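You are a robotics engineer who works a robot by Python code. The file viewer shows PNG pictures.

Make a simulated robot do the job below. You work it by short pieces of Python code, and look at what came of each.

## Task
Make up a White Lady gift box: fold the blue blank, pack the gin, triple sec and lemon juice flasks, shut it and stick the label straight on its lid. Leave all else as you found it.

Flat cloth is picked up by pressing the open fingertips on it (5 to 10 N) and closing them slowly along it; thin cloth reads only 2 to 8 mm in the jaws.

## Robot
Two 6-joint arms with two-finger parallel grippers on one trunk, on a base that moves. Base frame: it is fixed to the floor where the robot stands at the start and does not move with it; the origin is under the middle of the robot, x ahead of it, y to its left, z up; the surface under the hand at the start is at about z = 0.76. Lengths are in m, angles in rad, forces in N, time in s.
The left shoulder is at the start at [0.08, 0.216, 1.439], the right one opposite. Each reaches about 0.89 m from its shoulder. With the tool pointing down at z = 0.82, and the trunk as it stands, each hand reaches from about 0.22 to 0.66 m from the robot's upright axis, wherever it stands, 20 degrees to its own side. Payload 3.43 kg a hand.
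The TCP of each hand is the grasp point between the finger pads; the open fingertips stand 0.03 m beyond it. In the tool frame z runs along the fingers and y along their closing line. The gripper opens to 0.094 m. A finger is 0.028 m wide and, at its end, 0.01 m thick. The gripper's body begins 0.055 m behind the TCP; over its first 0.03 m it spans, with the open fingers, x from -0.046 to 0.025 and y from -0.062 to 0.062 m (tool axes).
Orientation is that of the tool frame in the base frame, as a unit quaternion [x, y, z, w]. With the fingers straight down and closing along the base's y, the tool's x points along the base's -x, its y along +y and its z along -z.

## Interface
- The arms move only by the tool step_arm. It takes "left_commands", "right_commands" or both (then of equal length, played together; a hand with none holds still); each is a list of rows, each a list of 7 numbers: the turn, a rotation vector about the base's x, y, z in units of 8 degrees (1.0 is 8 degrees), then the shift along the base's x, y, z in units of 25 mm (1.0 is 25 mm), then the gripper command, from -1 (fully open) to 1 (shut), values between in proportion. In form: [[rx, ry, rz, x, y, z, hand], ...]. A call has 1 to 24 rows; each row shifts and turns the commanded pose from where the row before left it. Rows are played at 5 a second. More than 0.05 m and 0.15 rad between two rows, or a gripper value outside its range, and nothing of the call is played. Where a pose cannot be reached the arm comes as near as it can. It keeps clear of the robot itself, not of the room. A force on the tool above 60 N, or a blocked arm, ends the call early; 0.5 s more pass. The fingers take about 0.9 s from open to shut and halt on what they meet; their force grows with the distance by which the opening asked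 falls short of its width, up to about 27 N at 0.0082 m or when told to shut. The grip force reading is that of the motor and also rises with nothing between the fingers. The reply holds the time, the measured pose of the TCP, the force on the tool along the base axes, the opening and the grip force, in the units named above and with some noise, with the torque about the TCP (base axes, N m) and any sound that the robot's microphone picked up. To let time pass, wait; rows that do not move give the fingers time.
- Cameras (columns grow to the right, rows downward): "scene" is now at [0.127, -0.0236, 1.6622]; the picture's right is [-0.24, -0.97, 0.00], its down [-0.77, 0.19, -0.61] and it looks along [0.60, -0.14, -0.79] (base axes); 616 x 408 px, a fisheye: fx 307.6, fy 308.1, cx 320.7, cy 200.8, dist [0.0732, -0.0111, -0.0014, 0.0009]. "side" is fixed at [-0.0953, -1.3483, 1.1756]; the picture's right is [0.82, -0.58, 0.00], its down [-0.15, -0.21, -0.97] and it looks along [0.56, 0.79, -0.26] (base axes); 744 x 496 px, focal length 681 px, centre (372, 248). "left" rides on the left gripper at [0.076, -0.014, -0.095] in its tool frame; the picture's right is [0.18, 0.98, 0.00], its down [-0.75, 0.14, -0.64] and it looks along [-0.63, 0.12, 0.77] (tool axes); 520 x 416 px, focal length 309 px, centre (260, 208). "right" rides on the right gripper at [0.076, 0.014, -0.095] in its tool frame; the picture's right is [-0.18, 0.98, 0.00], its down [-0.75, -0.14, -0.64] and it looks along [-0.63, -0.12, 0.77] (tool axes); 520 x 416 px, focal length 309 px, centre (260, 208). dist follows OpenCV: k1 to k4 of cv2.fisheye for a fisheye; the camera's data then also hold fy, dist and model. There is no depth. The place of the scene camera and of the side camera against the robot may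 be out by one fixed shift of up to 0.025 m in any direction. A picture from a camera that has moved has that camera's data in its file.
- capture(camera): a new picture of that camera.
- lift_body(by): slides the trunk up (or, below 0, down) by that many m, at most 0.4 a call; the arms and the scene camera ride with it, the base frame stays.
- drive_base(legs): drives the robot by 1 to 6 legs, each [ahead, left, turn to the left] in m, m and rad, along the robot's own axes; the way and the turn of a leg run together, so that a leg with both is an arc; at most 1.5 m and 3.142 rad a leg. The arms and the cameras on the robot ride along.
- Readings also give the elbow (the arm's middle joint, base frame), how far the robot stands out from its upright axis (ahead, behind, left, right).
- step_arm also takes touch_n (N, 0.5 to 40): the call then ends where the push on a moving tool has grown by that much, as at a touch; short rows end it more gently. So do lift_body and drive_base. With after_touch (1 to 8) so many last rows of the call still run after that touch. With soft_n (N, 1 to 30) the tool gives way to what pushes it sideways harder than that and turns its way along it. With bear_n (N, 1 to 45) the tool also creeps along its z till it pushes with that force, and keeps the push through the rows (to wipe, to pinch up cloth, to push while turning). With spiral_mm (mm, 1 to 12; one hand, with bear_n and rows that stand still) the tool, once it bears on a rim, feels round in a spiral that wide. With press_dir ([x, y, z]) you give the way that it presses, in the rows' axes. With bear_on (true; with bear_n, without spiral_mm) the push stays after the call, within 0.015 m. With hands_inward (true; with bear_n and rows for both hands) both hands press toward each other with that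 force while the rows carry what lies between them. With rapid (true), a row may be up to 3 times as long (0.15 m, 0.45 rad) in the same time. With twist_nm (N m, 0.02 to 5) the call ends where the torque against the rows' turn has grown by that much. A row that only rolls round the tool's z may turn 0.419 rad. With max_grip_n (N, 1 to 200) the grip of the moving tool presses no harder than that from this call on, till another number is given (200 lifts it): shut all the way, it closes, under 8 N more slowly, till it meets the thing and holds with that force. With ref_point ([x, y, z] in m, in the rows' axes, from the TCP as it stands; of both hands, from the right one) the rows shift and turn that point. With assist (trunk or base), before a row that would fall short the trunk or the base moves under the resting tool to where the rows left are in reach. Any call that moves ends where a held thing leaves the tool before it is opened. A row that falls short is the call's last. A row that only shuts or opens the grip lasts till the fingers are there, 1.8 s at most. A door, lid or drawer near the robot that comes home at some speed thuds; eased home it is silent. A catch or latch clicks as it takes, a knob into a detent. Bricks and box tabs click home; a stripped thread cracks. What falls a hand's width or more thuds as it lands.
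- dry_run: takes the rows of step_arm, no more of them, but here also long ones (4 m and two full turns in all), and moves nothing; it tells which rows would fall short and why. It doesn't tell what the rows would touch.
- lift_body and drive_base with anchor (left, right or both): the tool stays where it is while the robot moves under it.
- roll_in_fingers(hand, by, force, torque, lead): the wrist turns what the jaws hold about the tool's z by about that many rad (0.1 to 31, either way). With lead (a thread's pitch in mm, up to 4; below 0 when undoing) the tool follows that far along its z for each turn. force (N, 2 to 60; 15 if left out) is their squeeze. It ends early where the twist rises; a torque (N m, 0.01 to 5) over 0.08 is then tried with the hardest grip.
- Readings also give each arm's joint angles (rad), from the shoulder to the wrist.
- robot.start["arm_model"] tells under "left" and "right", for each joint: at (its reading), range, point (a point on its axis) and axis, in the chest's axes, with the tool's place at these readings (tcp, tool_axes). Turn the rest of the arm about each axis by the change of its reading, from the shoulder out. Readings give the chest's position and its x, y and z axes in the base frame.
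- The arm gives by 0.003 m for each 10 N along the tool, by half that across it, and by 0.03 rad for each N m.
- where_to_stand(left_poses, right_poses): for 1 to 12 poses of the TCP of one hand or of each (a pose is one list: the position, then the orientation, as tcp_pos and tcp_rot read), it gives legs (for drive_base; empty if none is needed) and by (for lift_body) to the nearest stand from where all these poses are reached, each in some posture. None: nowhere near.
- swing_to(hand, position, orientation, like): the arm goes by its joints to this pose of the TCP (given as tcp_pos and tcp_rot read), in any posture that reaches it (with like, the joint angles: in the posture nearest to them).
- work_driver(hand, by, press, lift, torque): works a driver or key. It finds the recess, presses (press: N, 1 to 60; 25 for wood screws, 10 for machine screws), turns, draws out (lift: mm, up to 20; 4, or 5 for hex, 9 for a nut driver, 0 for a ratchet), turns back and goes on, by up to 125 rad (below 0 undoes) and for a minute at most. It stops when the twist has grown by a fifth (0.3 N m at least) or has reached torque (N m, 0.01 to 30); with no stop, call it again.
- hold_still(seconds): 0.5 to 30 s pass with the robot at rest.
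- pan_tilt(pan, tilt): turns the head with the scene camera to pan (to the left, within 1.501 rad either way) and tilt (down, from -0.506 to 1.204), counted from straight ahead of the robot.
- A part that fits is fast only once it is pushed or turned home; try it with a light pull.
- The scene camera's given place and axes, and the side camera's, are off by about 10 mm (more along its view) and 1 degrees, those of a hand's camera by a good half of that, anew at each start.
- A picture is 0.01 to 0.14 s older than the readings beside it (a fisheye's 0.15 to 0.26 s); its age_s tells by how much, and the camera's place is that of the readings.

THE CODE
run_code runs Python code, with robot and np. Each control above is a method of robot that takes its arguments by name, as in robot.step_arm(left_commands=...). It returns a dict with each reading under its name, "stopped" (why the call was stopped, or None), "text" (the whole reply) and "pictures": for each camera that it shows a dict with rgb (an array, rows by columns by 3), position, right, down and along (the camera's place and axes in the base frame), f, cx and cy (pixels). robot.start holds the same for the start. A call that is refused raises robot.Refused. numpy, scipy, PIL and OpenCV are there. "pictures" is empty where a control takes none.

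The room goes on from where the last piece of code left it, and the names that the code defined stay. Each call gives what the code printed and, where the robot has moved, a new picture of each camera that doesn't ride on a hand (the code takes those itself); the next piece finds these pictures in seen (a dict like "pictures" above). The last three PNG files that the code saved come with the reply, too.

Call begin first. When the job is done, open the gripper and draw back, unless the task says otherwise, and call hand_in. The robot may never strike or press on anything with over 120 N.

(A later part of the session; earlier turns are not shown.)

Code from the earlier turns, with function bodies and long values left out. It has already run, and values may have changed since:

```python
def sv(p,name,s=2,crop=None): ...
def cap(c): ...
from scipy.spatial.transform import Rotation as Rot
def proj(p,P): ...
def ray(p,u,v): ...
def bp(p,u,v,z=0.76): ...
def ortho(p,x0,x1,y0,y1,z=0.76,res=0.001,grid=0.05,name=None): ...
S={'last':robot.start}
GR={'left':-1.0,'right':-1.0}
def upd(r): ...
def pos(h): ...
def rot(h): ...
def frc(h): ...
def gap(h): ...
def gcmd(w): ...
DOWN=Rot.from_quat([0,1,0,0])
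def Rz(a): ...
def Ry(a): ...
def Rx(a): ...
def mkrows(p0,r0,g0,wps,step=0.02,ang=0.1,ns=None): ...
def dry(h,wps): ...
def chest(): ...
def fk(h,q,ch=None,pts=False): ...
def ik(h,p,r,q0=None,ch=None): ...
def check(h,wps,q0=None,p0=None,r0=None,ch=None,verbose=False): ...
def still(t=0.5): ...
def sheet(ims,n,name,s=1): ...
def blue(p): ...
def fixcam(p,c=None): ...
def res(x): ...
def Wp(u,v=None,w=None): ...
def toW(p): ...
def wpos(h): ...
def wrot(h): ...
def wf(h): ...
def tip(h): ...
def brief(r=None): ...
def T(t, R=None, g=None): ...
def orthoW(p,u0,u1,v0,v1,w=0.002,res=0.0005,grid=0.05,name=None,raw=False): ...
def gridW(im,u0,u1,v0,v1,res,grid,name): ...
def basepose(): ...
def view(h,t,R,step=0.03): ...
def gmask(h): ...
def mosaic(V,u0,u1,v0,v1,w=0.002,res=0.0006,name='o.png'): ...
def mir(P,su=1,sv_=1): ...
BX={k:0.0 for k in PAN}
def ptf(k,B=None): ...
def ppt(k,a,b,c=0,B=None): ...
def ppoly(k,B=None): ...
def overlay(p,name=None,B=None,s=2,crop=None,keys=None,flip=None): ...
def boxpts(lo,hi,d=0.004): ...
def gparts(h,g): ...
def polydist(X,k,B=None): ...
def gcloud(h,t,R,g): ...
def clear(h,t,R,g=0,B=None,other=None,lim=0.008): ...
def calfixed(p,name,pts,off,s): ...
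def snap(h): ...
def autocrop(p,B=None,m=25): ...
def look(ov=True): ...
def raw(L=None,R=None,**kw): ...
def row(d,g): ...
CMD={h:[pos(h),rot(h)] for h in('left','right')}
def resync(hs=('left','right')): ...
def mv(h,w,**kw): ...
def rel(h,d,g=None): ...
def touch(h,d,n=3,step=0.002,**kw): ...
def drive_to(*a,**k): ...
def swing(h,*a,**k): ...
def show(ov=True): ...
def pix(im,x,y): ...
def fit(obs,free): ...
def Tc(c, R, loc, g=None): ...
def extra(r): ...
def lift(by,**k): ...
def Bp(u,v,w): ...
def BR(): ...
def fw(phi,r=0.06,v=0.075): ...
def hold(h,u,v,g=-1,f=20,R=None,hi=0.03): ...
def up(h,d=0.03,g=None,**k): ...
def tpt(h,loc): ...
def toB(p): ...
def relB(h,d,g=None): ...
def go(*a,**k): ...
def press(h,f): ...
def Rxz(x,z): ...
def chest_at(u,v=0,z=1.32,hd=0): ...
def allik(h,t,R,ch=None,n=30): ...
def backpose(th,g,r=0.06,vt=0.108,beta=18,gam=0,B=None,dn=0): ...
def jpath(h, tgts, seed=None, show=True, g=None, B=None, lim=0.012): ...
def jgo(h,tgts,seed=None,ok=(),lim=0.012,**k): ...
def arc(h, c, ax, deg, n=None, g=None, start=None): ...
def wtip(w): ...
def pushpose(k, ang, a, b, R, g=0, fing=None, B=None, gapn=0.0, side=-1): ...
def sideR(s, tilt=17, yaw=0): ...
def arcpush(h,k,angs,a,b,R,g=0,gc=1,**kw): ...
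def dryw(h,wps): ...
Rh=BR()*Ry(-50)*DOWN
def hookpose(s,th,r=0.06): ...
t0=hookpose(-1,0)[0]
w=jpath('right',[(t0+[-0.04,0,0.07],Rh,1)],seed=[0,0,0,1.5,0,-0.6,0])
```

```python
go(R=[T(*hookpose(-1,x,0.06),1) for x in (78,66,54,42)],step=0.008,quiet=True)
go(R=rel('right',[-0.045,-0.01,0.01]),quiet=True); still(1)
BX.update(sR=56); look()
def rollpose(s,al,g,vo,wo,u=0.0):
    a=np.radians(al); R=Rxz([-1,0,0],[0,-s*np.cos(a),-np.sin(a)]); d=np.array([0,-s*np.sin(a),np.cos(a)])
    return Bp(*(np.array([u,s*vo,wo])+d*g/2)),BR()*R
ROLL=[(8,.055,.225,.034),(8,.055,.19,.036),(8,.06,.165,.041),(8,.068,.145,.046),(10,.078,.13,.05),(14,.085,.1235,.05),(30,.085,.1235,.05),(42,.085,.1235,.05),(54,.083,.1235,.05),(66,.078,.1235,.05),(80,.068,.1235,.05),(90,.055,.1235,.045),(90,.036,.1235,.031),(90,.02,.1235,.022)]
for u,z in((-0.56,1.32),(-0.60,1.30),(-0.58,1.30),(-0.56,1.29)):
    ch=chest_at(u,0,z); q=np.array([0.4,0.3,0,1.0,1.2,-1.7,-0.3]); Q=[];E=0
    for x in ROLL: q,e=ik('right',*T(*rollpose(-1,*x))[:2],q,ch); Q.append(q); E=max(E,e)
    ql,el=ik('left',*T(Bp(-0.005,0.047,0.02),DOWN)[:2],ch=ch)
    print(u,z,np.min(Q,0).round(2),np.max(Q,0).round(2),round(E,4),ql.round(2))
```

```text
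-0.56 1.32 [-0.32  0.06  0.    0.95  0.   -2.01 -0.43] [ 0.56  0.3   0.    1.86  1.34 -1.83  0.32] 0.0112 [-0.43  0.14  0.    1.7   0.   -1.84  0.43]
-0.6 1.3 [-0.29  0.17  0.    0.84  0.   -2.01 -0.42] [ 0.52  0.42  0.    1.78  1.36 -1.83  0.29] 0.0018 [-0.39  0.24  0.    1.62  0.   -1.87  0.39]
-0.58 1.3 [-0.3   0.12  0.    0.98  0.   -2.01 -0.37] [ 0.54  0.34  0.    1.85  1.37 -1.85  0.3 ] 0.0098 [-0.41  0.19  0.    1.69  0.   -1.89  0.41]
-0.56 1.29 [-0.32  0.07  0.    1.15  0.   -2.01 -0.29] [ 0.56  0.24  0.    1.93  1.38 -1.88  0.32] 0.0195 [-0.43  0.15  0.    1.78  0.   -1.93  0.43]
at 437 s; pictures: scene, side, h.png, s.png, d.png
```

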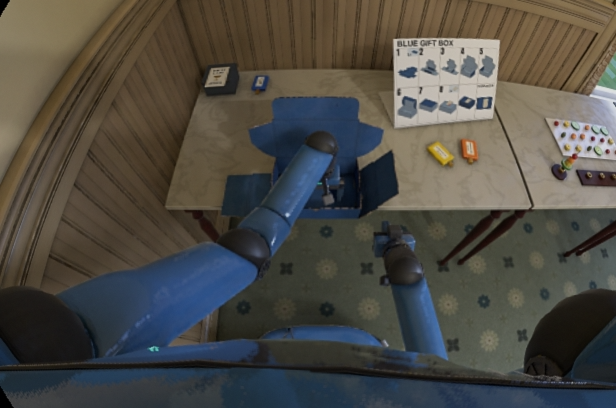

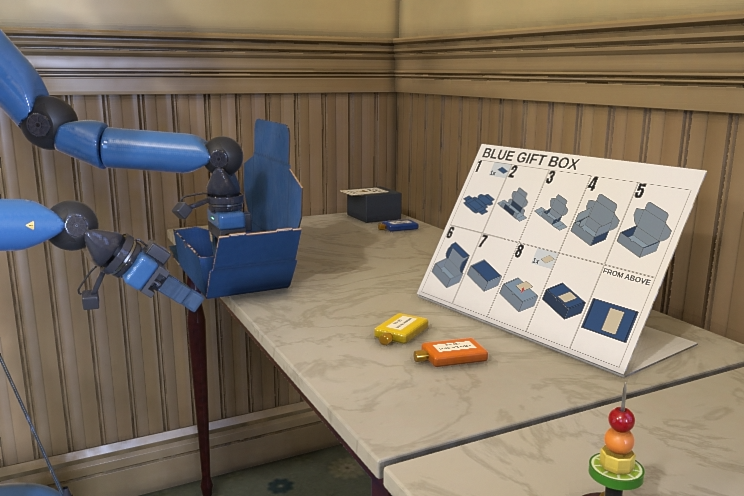

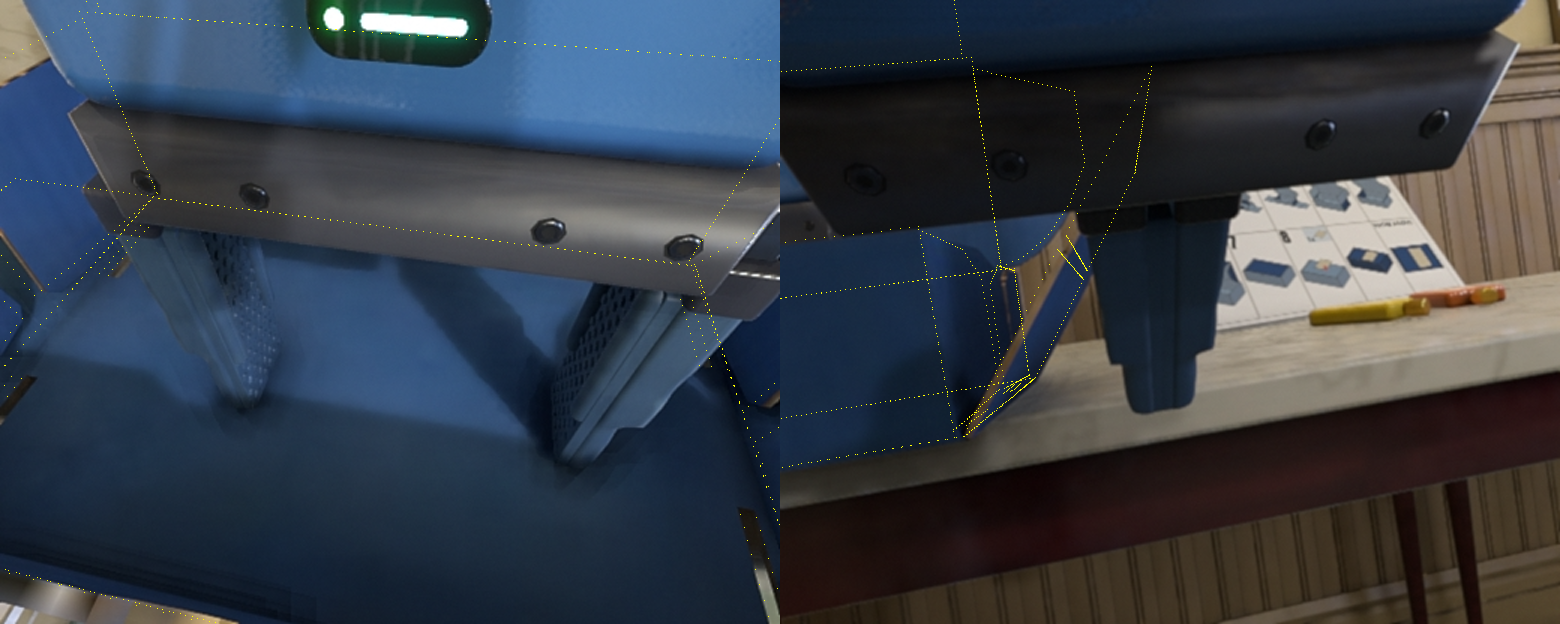

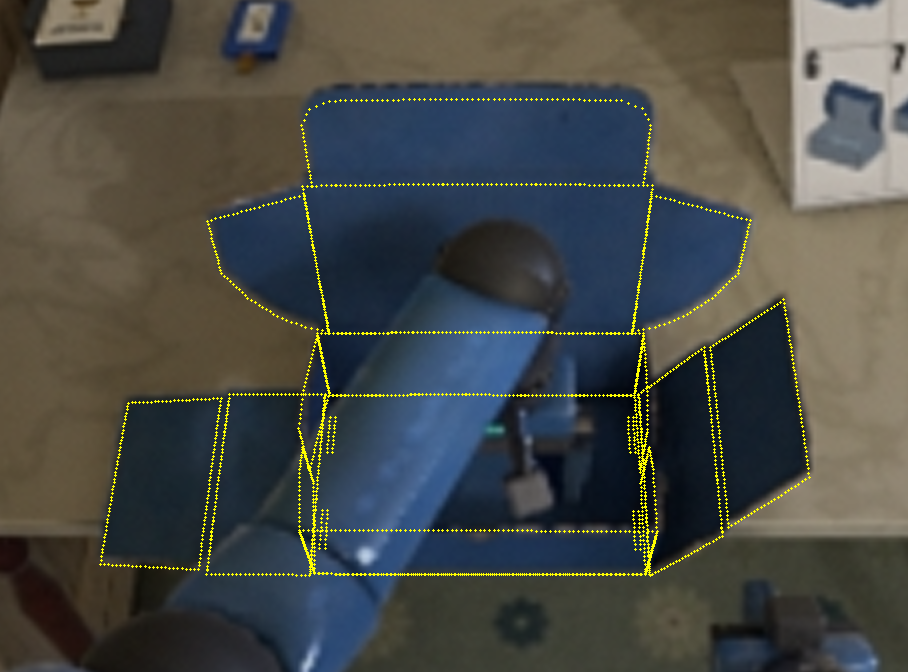

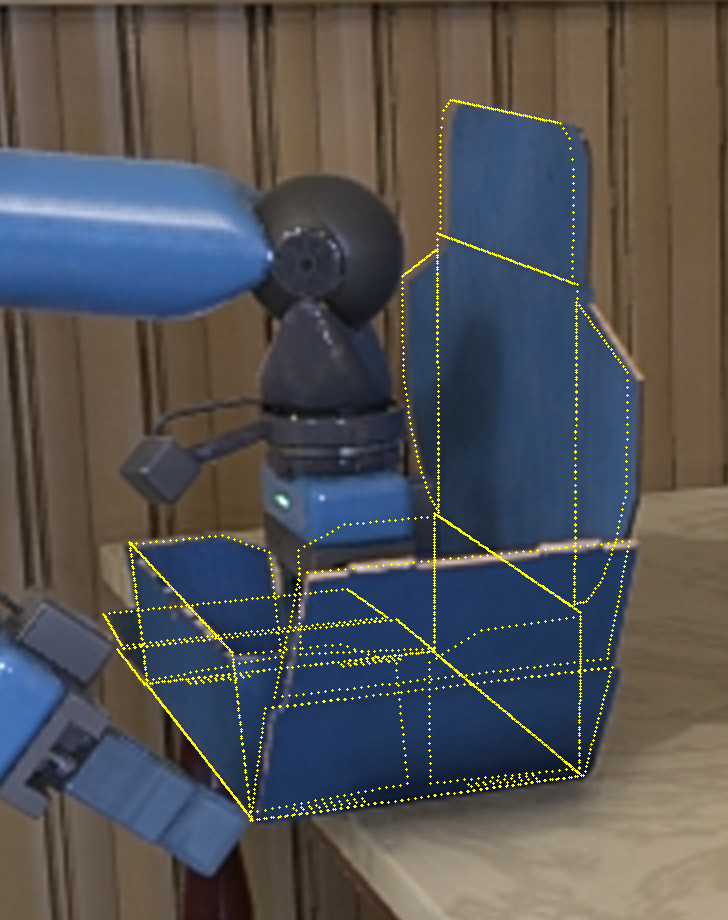

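```python
BX['u']=-0.1085
for u,v,z in((-0.60,-0.06,1.32),(-0.62,-0.06,1.31),(-0.60,-0.10,1.33),(-0.62,-0.10,1.32)):
    ch=chest_at(u,v,z); q=np.array([0.4,0.3,0,1.0,1.2,-1.7,-0.3]); Q=[];E=0
    for x in ROLL: q,e=ik('right',*T(*rollpose(-1,*x))[:2],q,ch); Q.append(q); E=max(E,e)
    ql,el=ik('left',*T(Bp(-0.005,0.047,0.02),DOWN)[:2],ch=ch); Q=np.array(Q)
    print(u,v,z,Q[:,5].round(2),'elbow',Q[:,3].min().round(2),round(E,4),ql.round(2))
```

```text
-0.6 -0.06 1.32 [-1.9  -1.84 -1.8  -1.76 -1.73 -1.7  -1.68 -1.7  -1.73 -1.78 -1.84 -1.87 -1.83 -1.81] elbow 0.88 0.0 [-0.26  0.19  0.    1.64  0.   -1.82  0.26]
-0.62 -0.06 1.31 [-1.88 -1.83 -1.79 -1.75 -1.72 -1.7  -1.69 -1.71 -1.75 -1.79 -1.85 -1.87 -1.84 -1.81] elbow 0.82 0.0 [-0.24  0.24  0.    1.59  0.   -1.84  0.24]
-0.6 -0.1 1.33 [-1.82 -1.75 -1.71 -1.67 -1.63 -1.6  -1.58 -1.61 -1.65 -1.71 -1.78 -1.82 -1.78 -1.76] elbow 0.9 0.0 [-0.16  0.16  0.    1.64  0.   -1.8   0.16]
-0.62 -0.1 1.32 [-1.81 -1.74 -1.7  -1.66 -1.63 -1.6  -1.59 -1.62 -1.67 -1.72 -1.79 -1.82 -1.79 -1.76] elbow 0.85 0.0 [-0.15  0.22  0.    1.6   0.   -1.81  0.15]
at 437 s; pictures: none, as the robot has not moved
```

```python
go(R=[rel('right',[-0.01,-0.10,0.0]),T([-0.17,-0.32,0.09],Ry(-30)*DOWN,gcmd(0.055))],quiet=True)
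go(L=[rel('left',[0,0,0.02]),T(Bp(-0.005,0.047,0.02),DOWN,gcmd(0.088))],quiet=True,step=0.012)
drive_to(-0.61,-0.09,0,anchor='both'); lift(1.32-S['last']['chest position'][2],anchor='both')
hold('left',-0.005,0.049,g=gcmd(0.088),f=22,hi=0.016)
t,R=rollpose(-1,*ROLL[0]); print(t,clear('right',t,R,0.055,lim=0.015))
jgo('right',[(t+[0,-0.03,0.012],R,gcmd(0.055))],seed=[0.4,0.3,0,1.0,1.2,-1.7,-0.3],quiet=True)
go(R=T(t,R,gcmd(0.055)),step=0.008,hold=2)
dryw('right',[T(*rollpose(-1,*x),0) for x in ROLL]); look()
```

```text
base [-0.61  -0.09   0.528] None
chest [-0.0889, -0.1487, 1.3216] None
hold left [-0.1145  0.051   0.003 ] [-2.4  3.2 19.2]
[-0.1079 -0.2187  0.0612] ['body-table 12']
jpath right 13 q [ 0.4   0.37  0.    0.88  1.3  -1.9  -0.38] {'f--table': -28, 'f+-table': 11, 'body-table': 7}
Traceback (most recent call last):
  File "code69", line 7, in <module>
    jgo('right',[(t+[0,-0.03,0.012],R,gcmd(0.055))],seed=[0.4,0.3,0,1.0,1.2,-1.7,-0.3],quiet=True)
    ~~~^^^^^^^^^^^^^^^^^^^^^^^^^^^^^^^^^^^^^^^^^^^^^^^^^^^^^^^^^^^^^^^^^^^^^^^^^^^^^^^^^^^^^^^^^^^
  File "code42", line 24, in jgo
    if bad: raise RuntimeError('too close %s'%bad)
            ^^^^^^^^^^^^^^^^^^^^^^^^^^^^^^^^^^^^^^
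RuntimeError: too close {'f--table': -28}
at 449 s; pictures: scene, side
```

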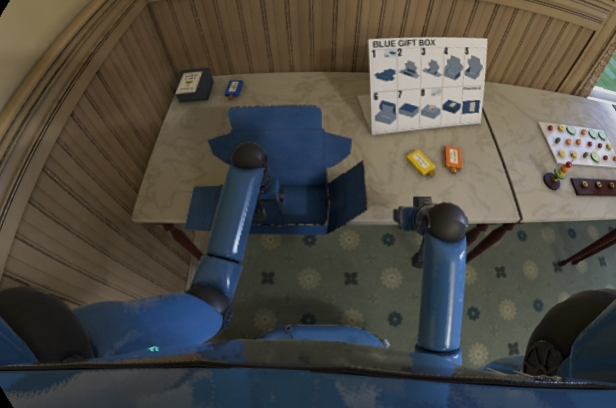

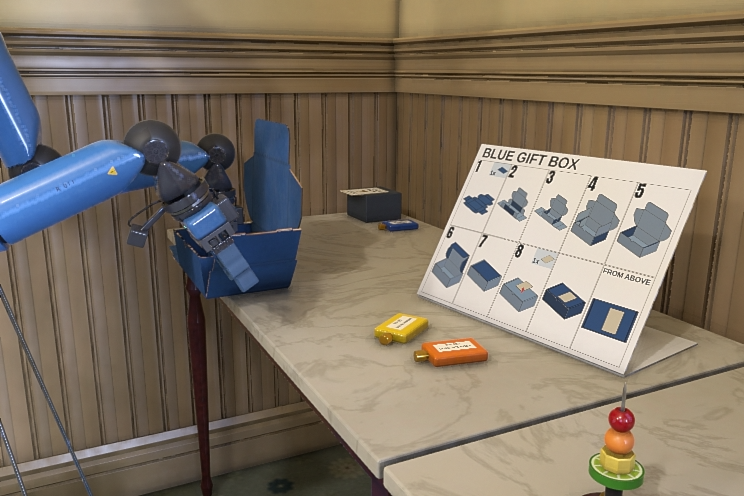

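```python
def cpath(h,wps,B=None,lim=0.012):
    p,r=CMD[h]; rows,_=mkrows(p,r,GR[h],wps,step=0.025,ang=0.2); warn={}
    for w in rows:
        p=p+np.array(w[3:6])*0.025; r=Rot.from_rotvec(np.array(w[:3])*np.radians(8))*r
        t,R=wtip((p,r))
        for s_ in clear(h,t,R,(1-w[6])*0.047,B,other=True,lim=lim):
            a,b=s_.split(); warn[a]=min(warn.get(a,99),int(b))
        wv=(t-R.apply([0,0,0.235]))[1]
        if wv>0.425: warn['WALL']=max(warn.get('WALL',0),round(wv,3))
    return warn
def cgo(h,tg,ok=(),B=None,**k):
    wps=[T(*x) for x in tg]; warn=cpath(h,wps,B); print('cpath',h,warn)
    bad={a:b for a,b in warn.items() if not any(o in a for o in ok) and (a=='WALL' or b<(15 if a=='OTHER' else 5))}
    if bad: raise RuntimeError('too close %s'%bad)
    k.setdefault('quiet',True); return mv(h,wps,**k)
cgo('right',[([-0.13,-0.29,0.085],rollpose(-1,50,0.055,0,0)[1],gcmd(0.055)),(t+[0,-0.022,0.012],R,gcmd(0.055))])
go(R=T(t,R,gcmd(0.055)),step=0.008,hold=2)
dryw('right',[T(*rollpose(-1,*x),0) for x in ROLL]); look()
```

```text
cpath right {}
L tip [-0.1145  0.051   0.0031] z [ 0.  0. -1.] y [-0.  1.  0.] F [-2.6  2.  17.9] gap 0.0877 gf 0.3
R tip [-0.1096 -0.2162  0.0616] z [-0.01  0.99 -0.14] y [-0.    0.14  0.99] F [0.  0.5 0.3] gap 0.0551 gf 0.0
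dry right every row is in reach
at 455 s; pictures: scene, side, h.png, s.png, d.png
```

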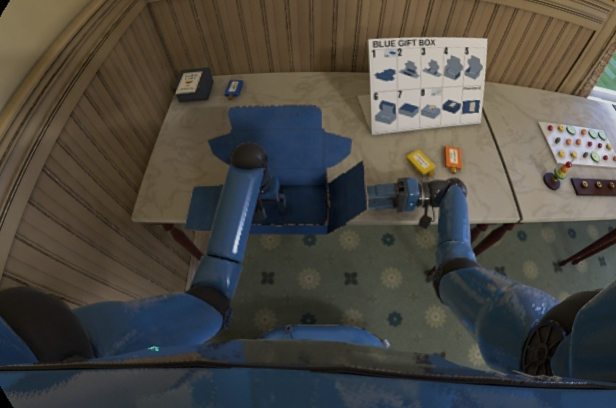

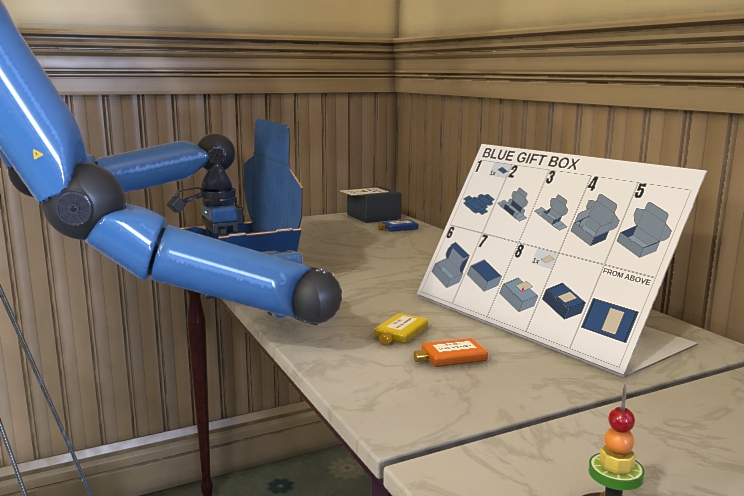

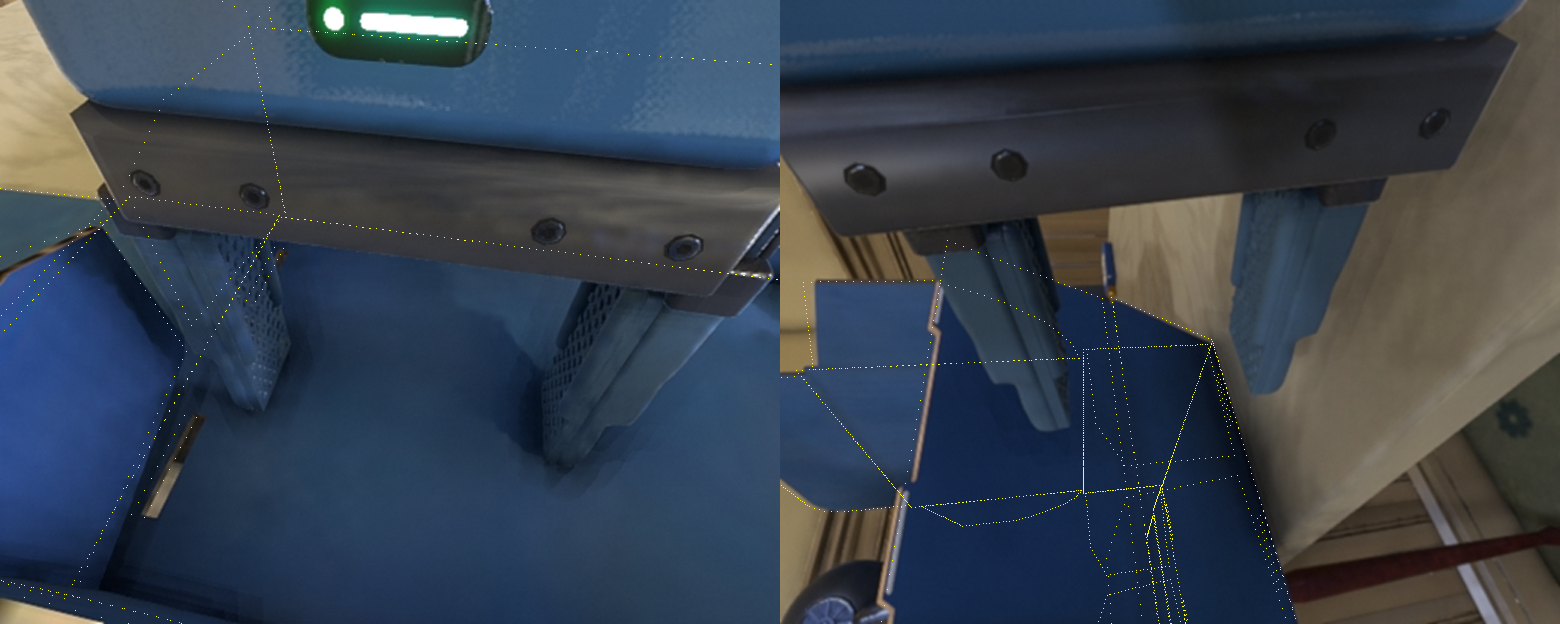

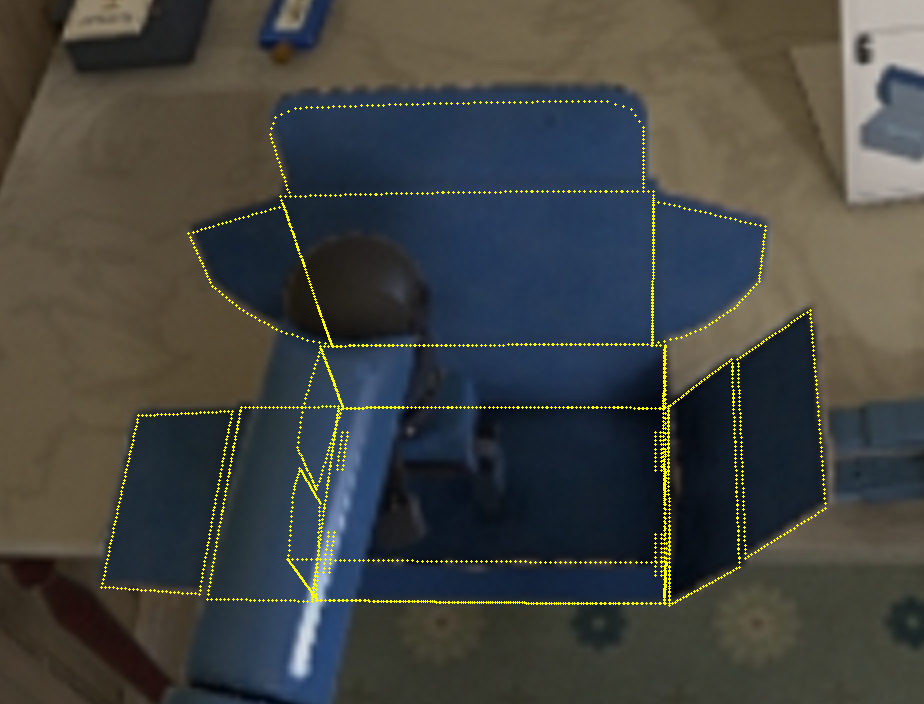

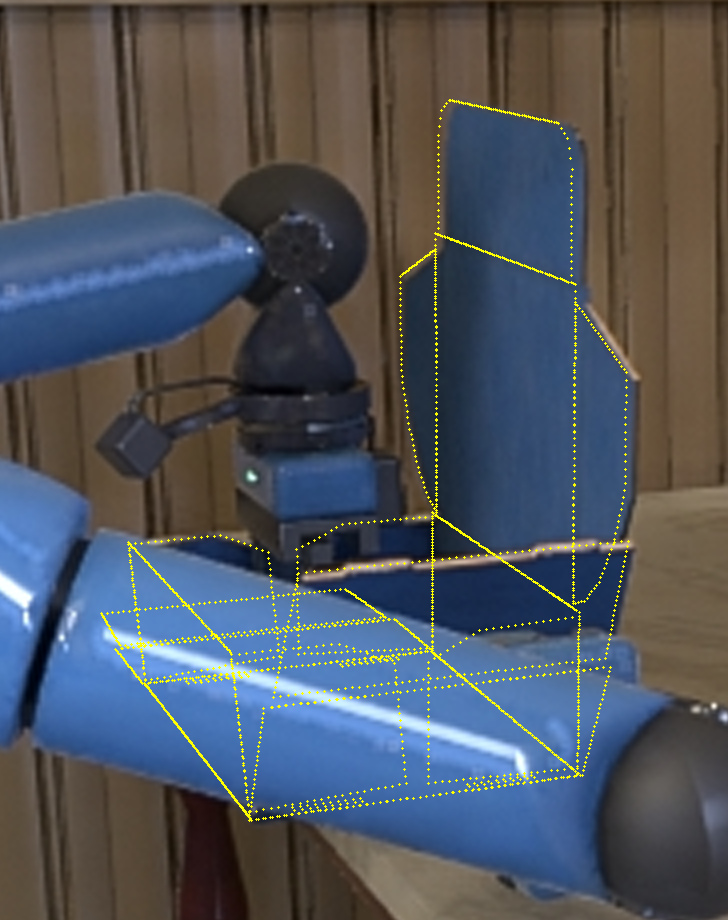

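```python
BX['back']=87
def roll(h,s,L_,**k):
    return mv(h,[T(*rollpose(s,*x),gcmd(x[1])) for x in L_],step=0.005,ang=0.06,hold=3,**k)
roll('right',-1,[(8,.055,.19,.036),(8,.059,.177,.038),(8,.063,.165,.041),(8,.067,.153,.044),(9,.071,.143,.046),(10,.075,.135,.048),(12,.079,.128,.05),(14,.083,.1235,.05)])
roll('right',-1,[(30,.083,.1235,.05),(42,.083,.1235,.05)])
BX.update(sR=90,spR=30,inR=28); look()
```

```text
L tip [-0.1144  0.0509  0.0031] z [ 0.  0. -1.] y [-0.  1.  0.] F [-3.3  1.3 17.8] gap 0.0877 gf 0.0
R tip [-0.1077 -0.1114  0.0918] z [-0.    0.97 -0.24] y [0.   0.24 0.97] F [ 0.7 -1.1 -0.4] gap 0.0824 gf 0.1
L tip [-0.1144  0.0509  0.0031] z [ 0.  0. -1.] y [-0.  1.  0.] F [-2.6  2.2 17.9] gap 0.0877 gf 0.1
R tip [-0.1097 -0.0945  0.0811] z [ 0.01  0.75 -0.67] y [0.   0.67 0.75] F [-0.6 -0.7  1.6] gap 0.0826 gf 0.2
at 464 s; pictures: scene, side, h.png, s.png, d.png
```

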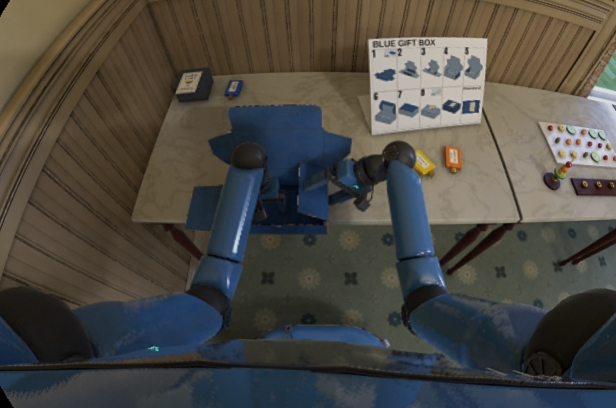

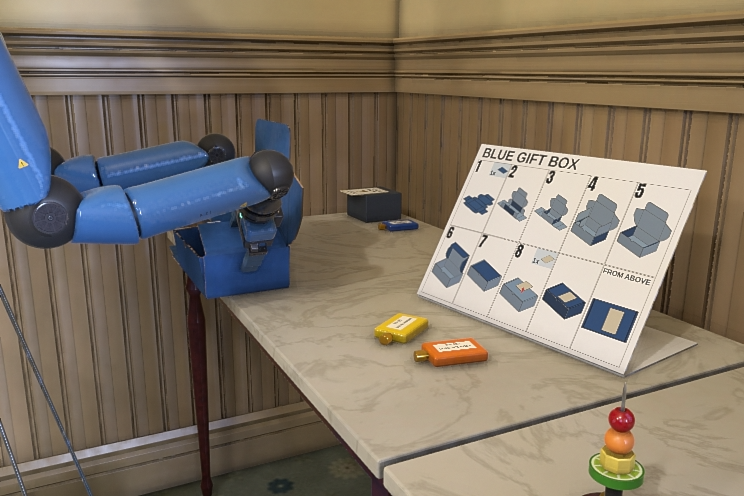

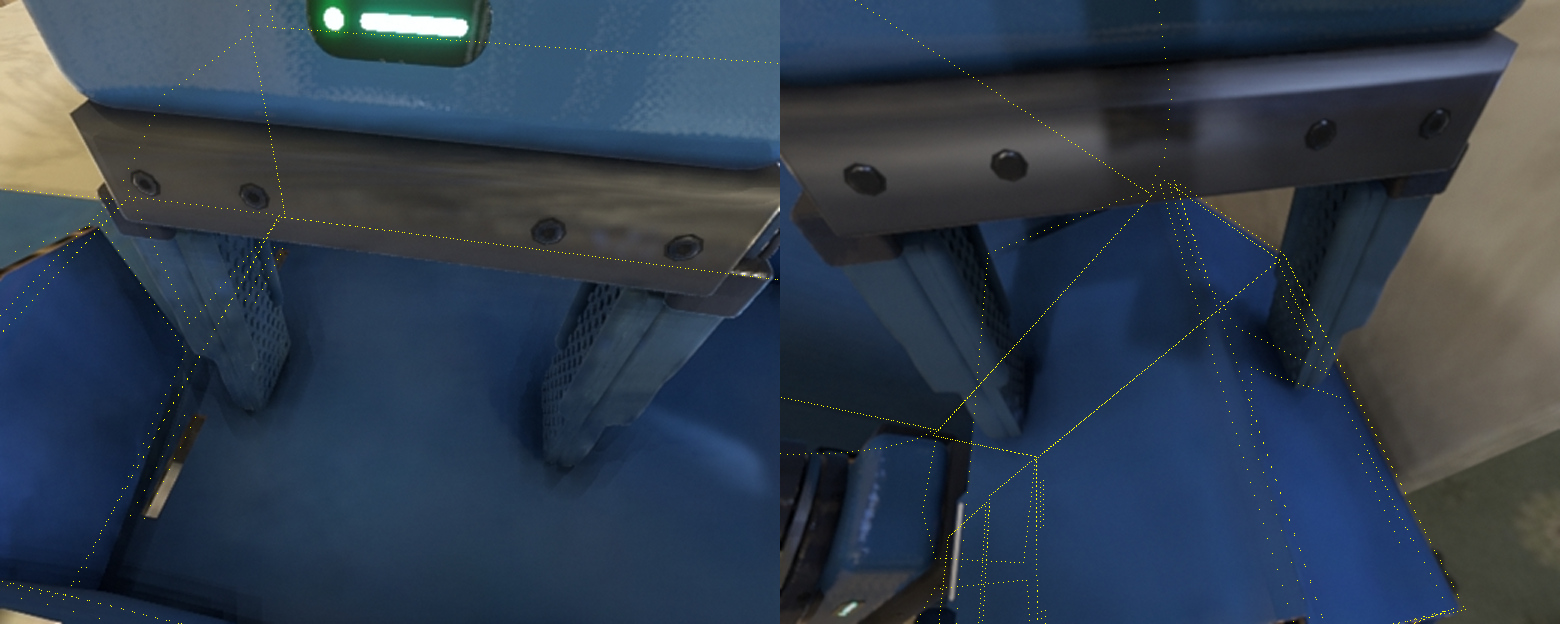

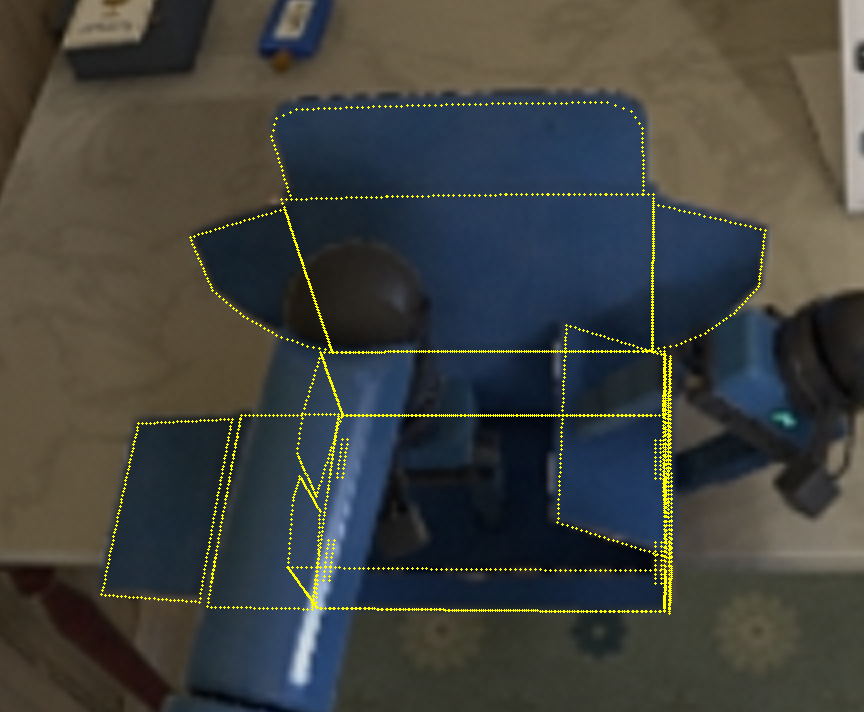

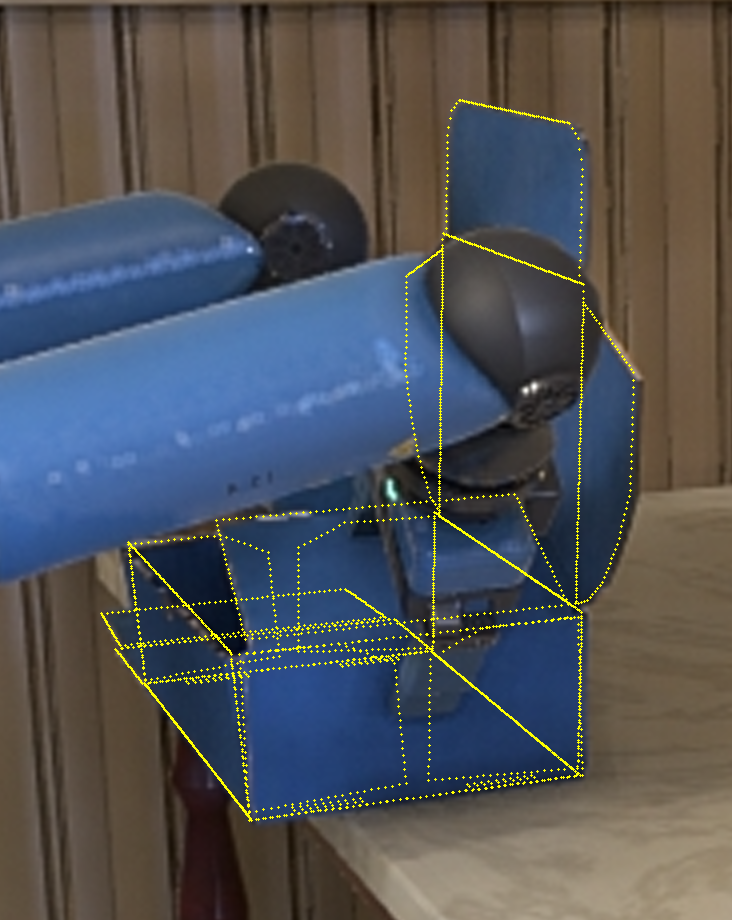

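```python
roll('right',-1,[(54,.083,.1235,.05),(62,.079,.1235,.05),(69,.075,.1235,.05),(75,.071,.1235,.05),(81,.067,.1235,.05)])
roll('right',-1,[(85,.063,.1235,.049),(88,.059,.1235,.047),(90,.055,.1235,.045)])
BX.update(sR=90,spR=65,inR=60); look()
```

```text
L tip [-0.1143  0.0509  0.0031] z [ 0.  0. -1.] y [-0.  1.  0.] F [-2.7  1.9 17.9] gap 0.0877 gf 0.0
R tip [-0.1094 -0.0873  0.0572] z [-0.    0.16 -0.99] y [0.   0.99 0.16] F [-0.7 -0.2  0.7] gap 0.0672 gf 1.9
L tip [-0.1143  0.0509  0.0031] z [ 0.  0. -1.] y [-0.  1.  0.] F [-2.6  3.2 17.5] gap 0.0877 gf 0.1
R tip [-0.1067 -0.0945  0.0485] z [ 0. -0. -1.] y [ 0.  1. -0.] F [-0.2 -6.   6. ] gap 0.0564 gf 2.4
at 469 s; pictures: scene, side, h.png, s.png, d.png
```

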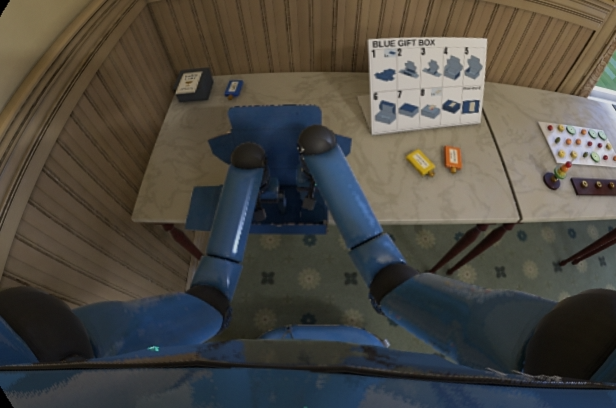

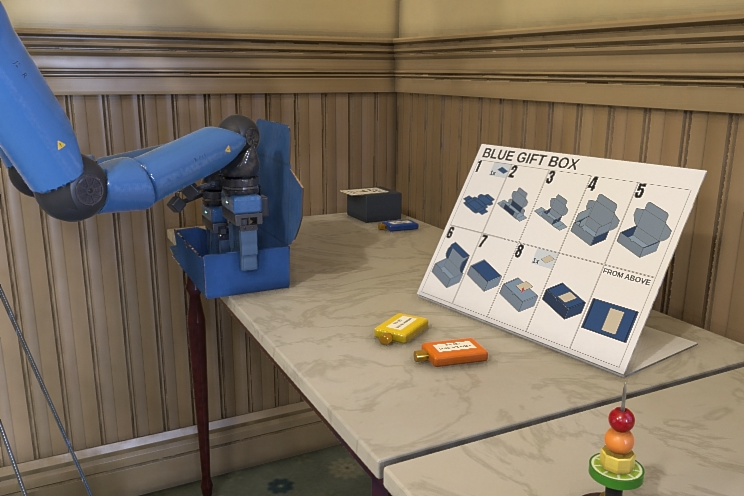

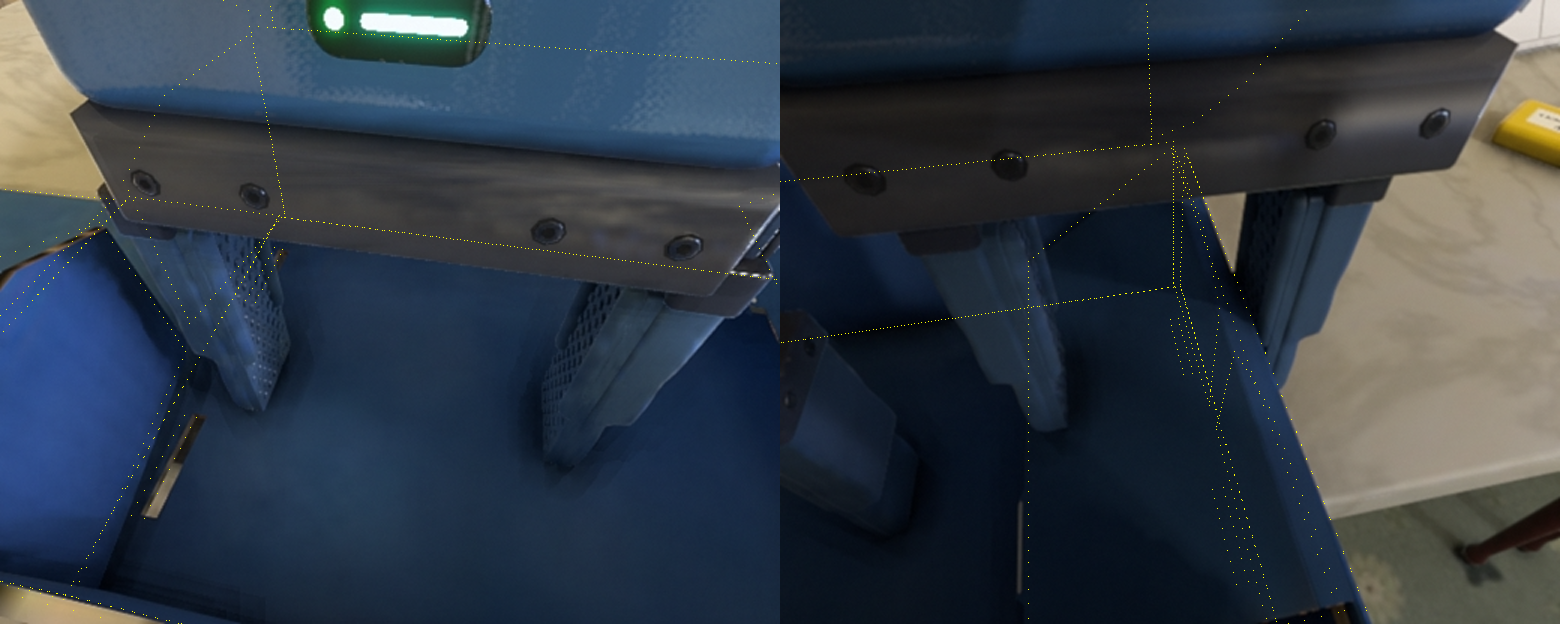

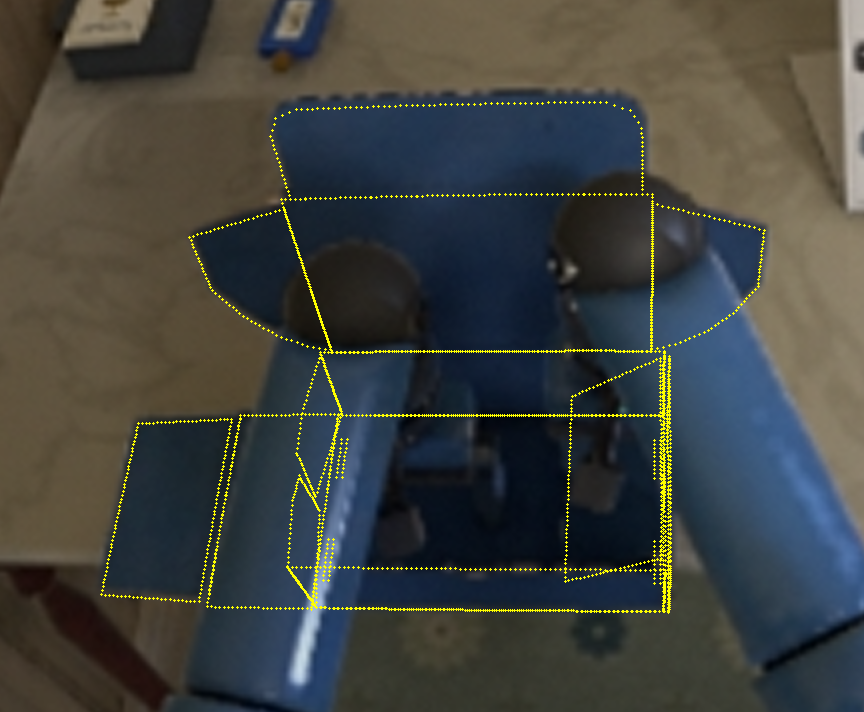

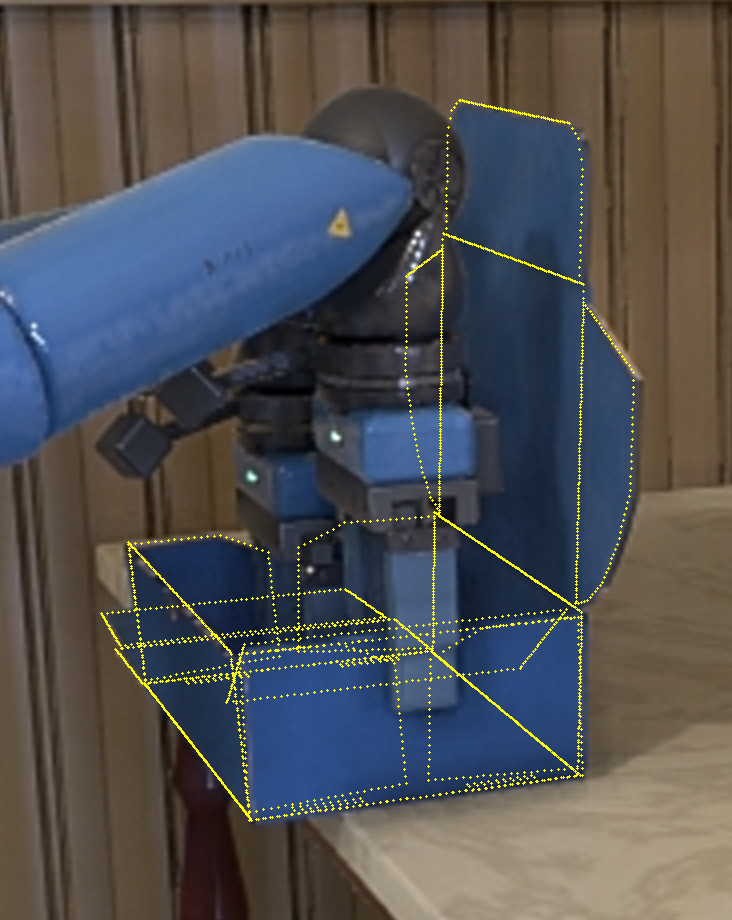

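```python
vo=0.125
roll('right',-1,[(90,.055,vo,.045),(90,.051,vo,.042),(90,.046,vo,.038),(90,.041,vo,.034),(90,.036,vo,.031)])
roll('right',-1,[(90,.032,vo,.028),(90,.028,vo,.026),(90,.024,vo,.024)])
BX.update(sR=90,spR=84,inR=82); look()
```

```text
L tip [-0.1143  0.0509  0.0031] z [ 0.  0. -1.] y [-0.  1.  0.] F [-1.9  2.  17.3] gap 0.0877 gf 0.0
R tip [-0.1087 -0.1057  0.0332] z [ 0. -0. -1.] y [ 0.  1. -0.] F [ 0.5 -4.5  6.5] gap 0.0365 gf 3.8
L tip [-0.1142  0.0509  0.0031] z [ 0.01  0.   -1.  ] y [-0.  1.  0.] F [-2.   1.  15.5] gap 0.0877 gf 0.0
R tip [-0.1077 -0.1089  0.026 ] z [ 0.    0.01 -1.  ] y [-0.    1.    0.01] F [-1.1  1.   7.9] gap 0.0276 gf 11.9
at 472 s; pictures: scene, side, h.png, s.png, d.png
```

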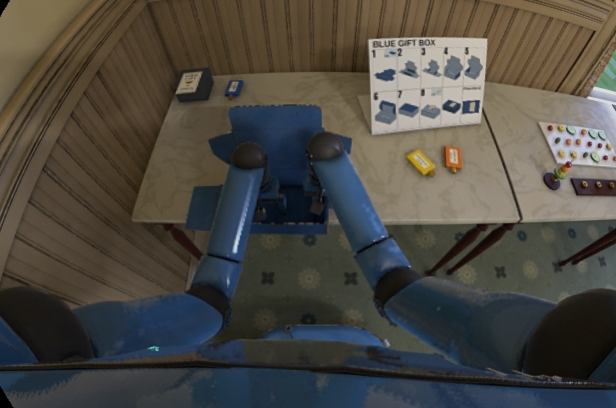

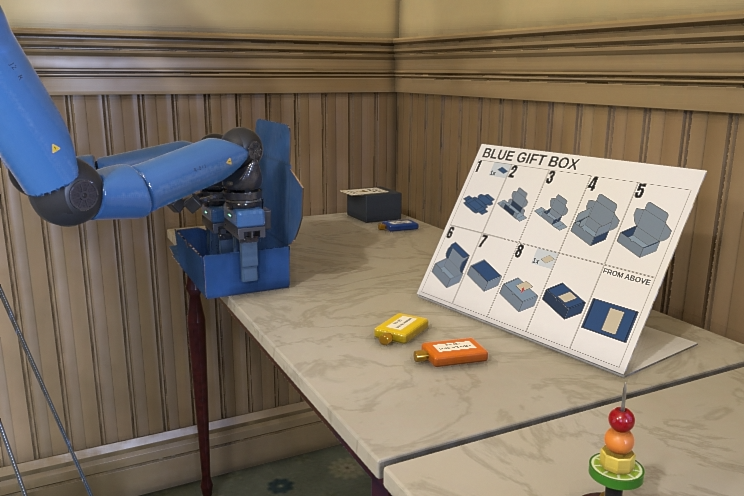

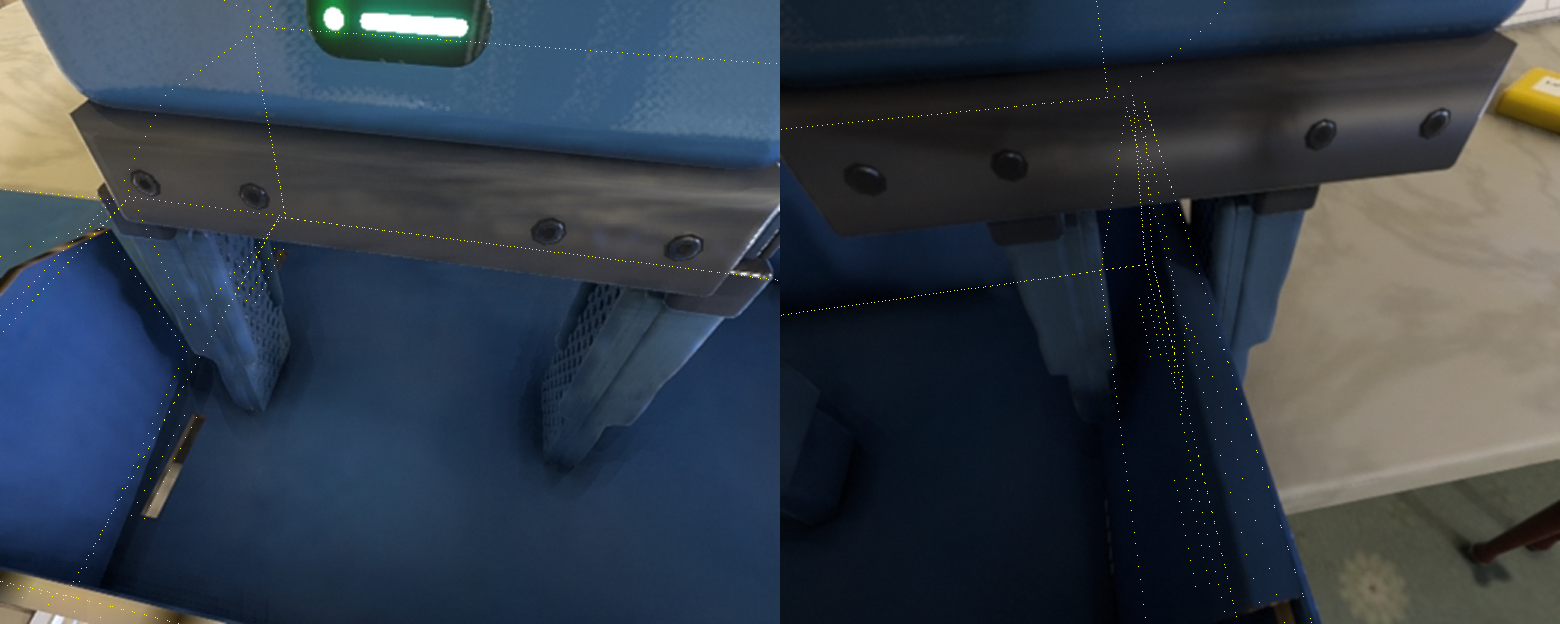

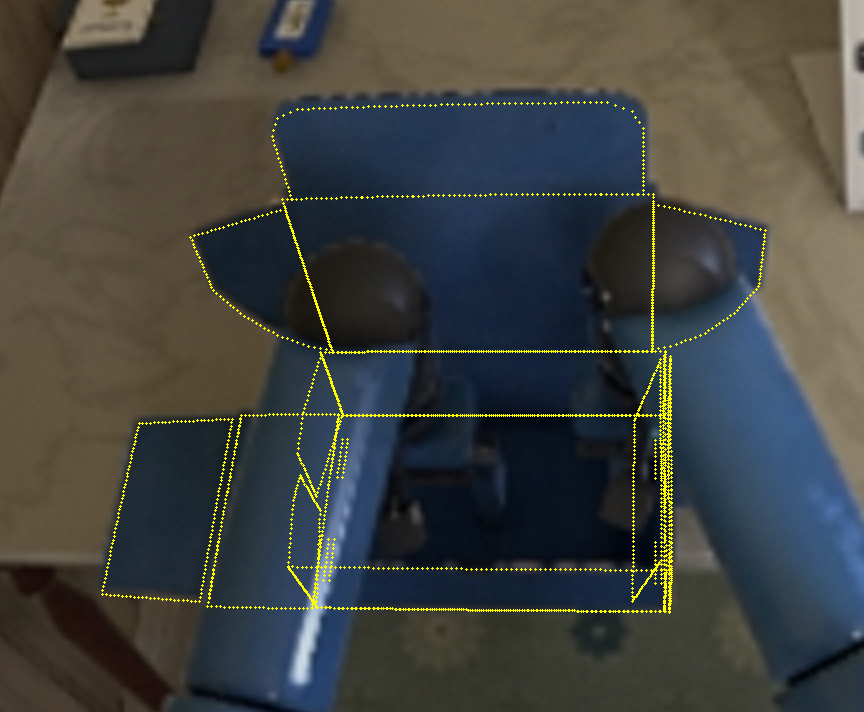

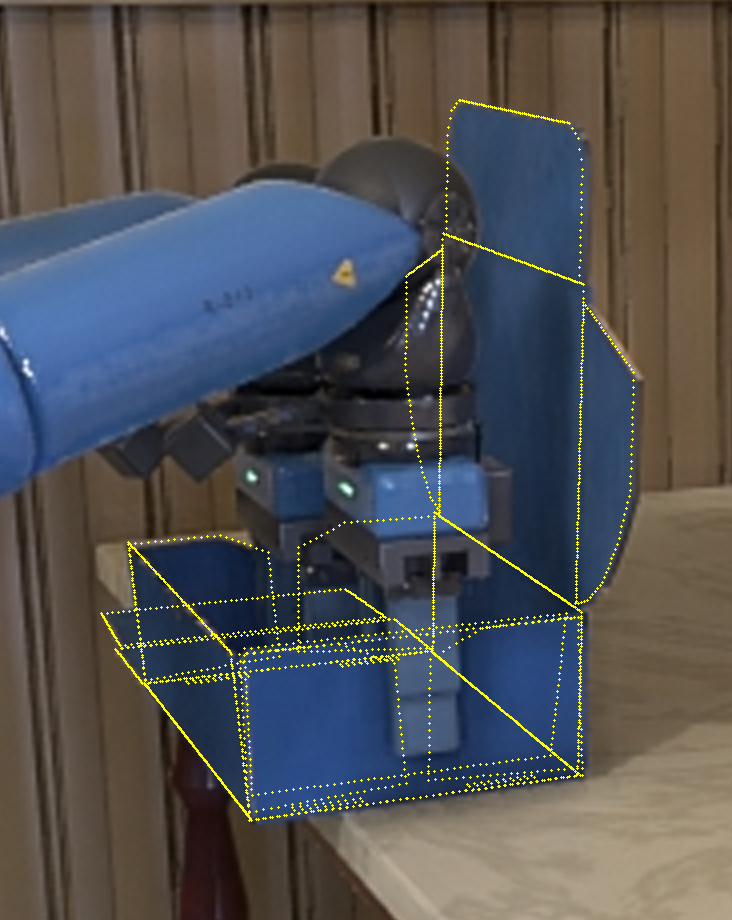

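```python
for g_ in (0.020,0.016,0.012,0.008):
    ga=max(g_,gap('right')-0.005)
    r=go(R=T(*rollpose(-1,90,ga,0.1245,0.0245),gcmd(g_)),step=0.002,hold=4,quiet=True)
    print(g_,gap('right'),r['right_finger_force'],toB(tip('right')),wf('right').round(1),r['right_ft_torque'])
def bright(p,name,s=2,gam=0.55,crop=None):
    im=((p['rgb']/255.)**gam*255).astype(np.uint8)
    if crop: im=im[crop[1]:crop[3],crop[0]:crop[2]]
    if p['h'] in('left','right'): im=im[::-1,::-1]
    sv(np.ascontiguousarray(im),name,s)
bright(snap('right'),'r.png')
```

```text
0.02 0.0256 16.5 [-0.0002 -0.112   0.0263] [-0.7 -0.6  6.2] [0.81, -0.01, -0.01]
0.016 0.0245 23.8 [-0.0002 -0.1121  0.0264] [2.5 0.7 5.4] [0.95, -0.02, 0.01]
0.012 0.0242 23.6 [-0.0002 -0.1122  0.0264] [0.5 1.3 5.5] [1.0, -0.03, -0.07]
0.008 0.0239 23.1 [ 0.0004 -0.1133  0.0267] [-0.3  0.8  5.8] [0.97, -0.03, -0.1]
at 477 s; pictures: scene, side, r.png
```

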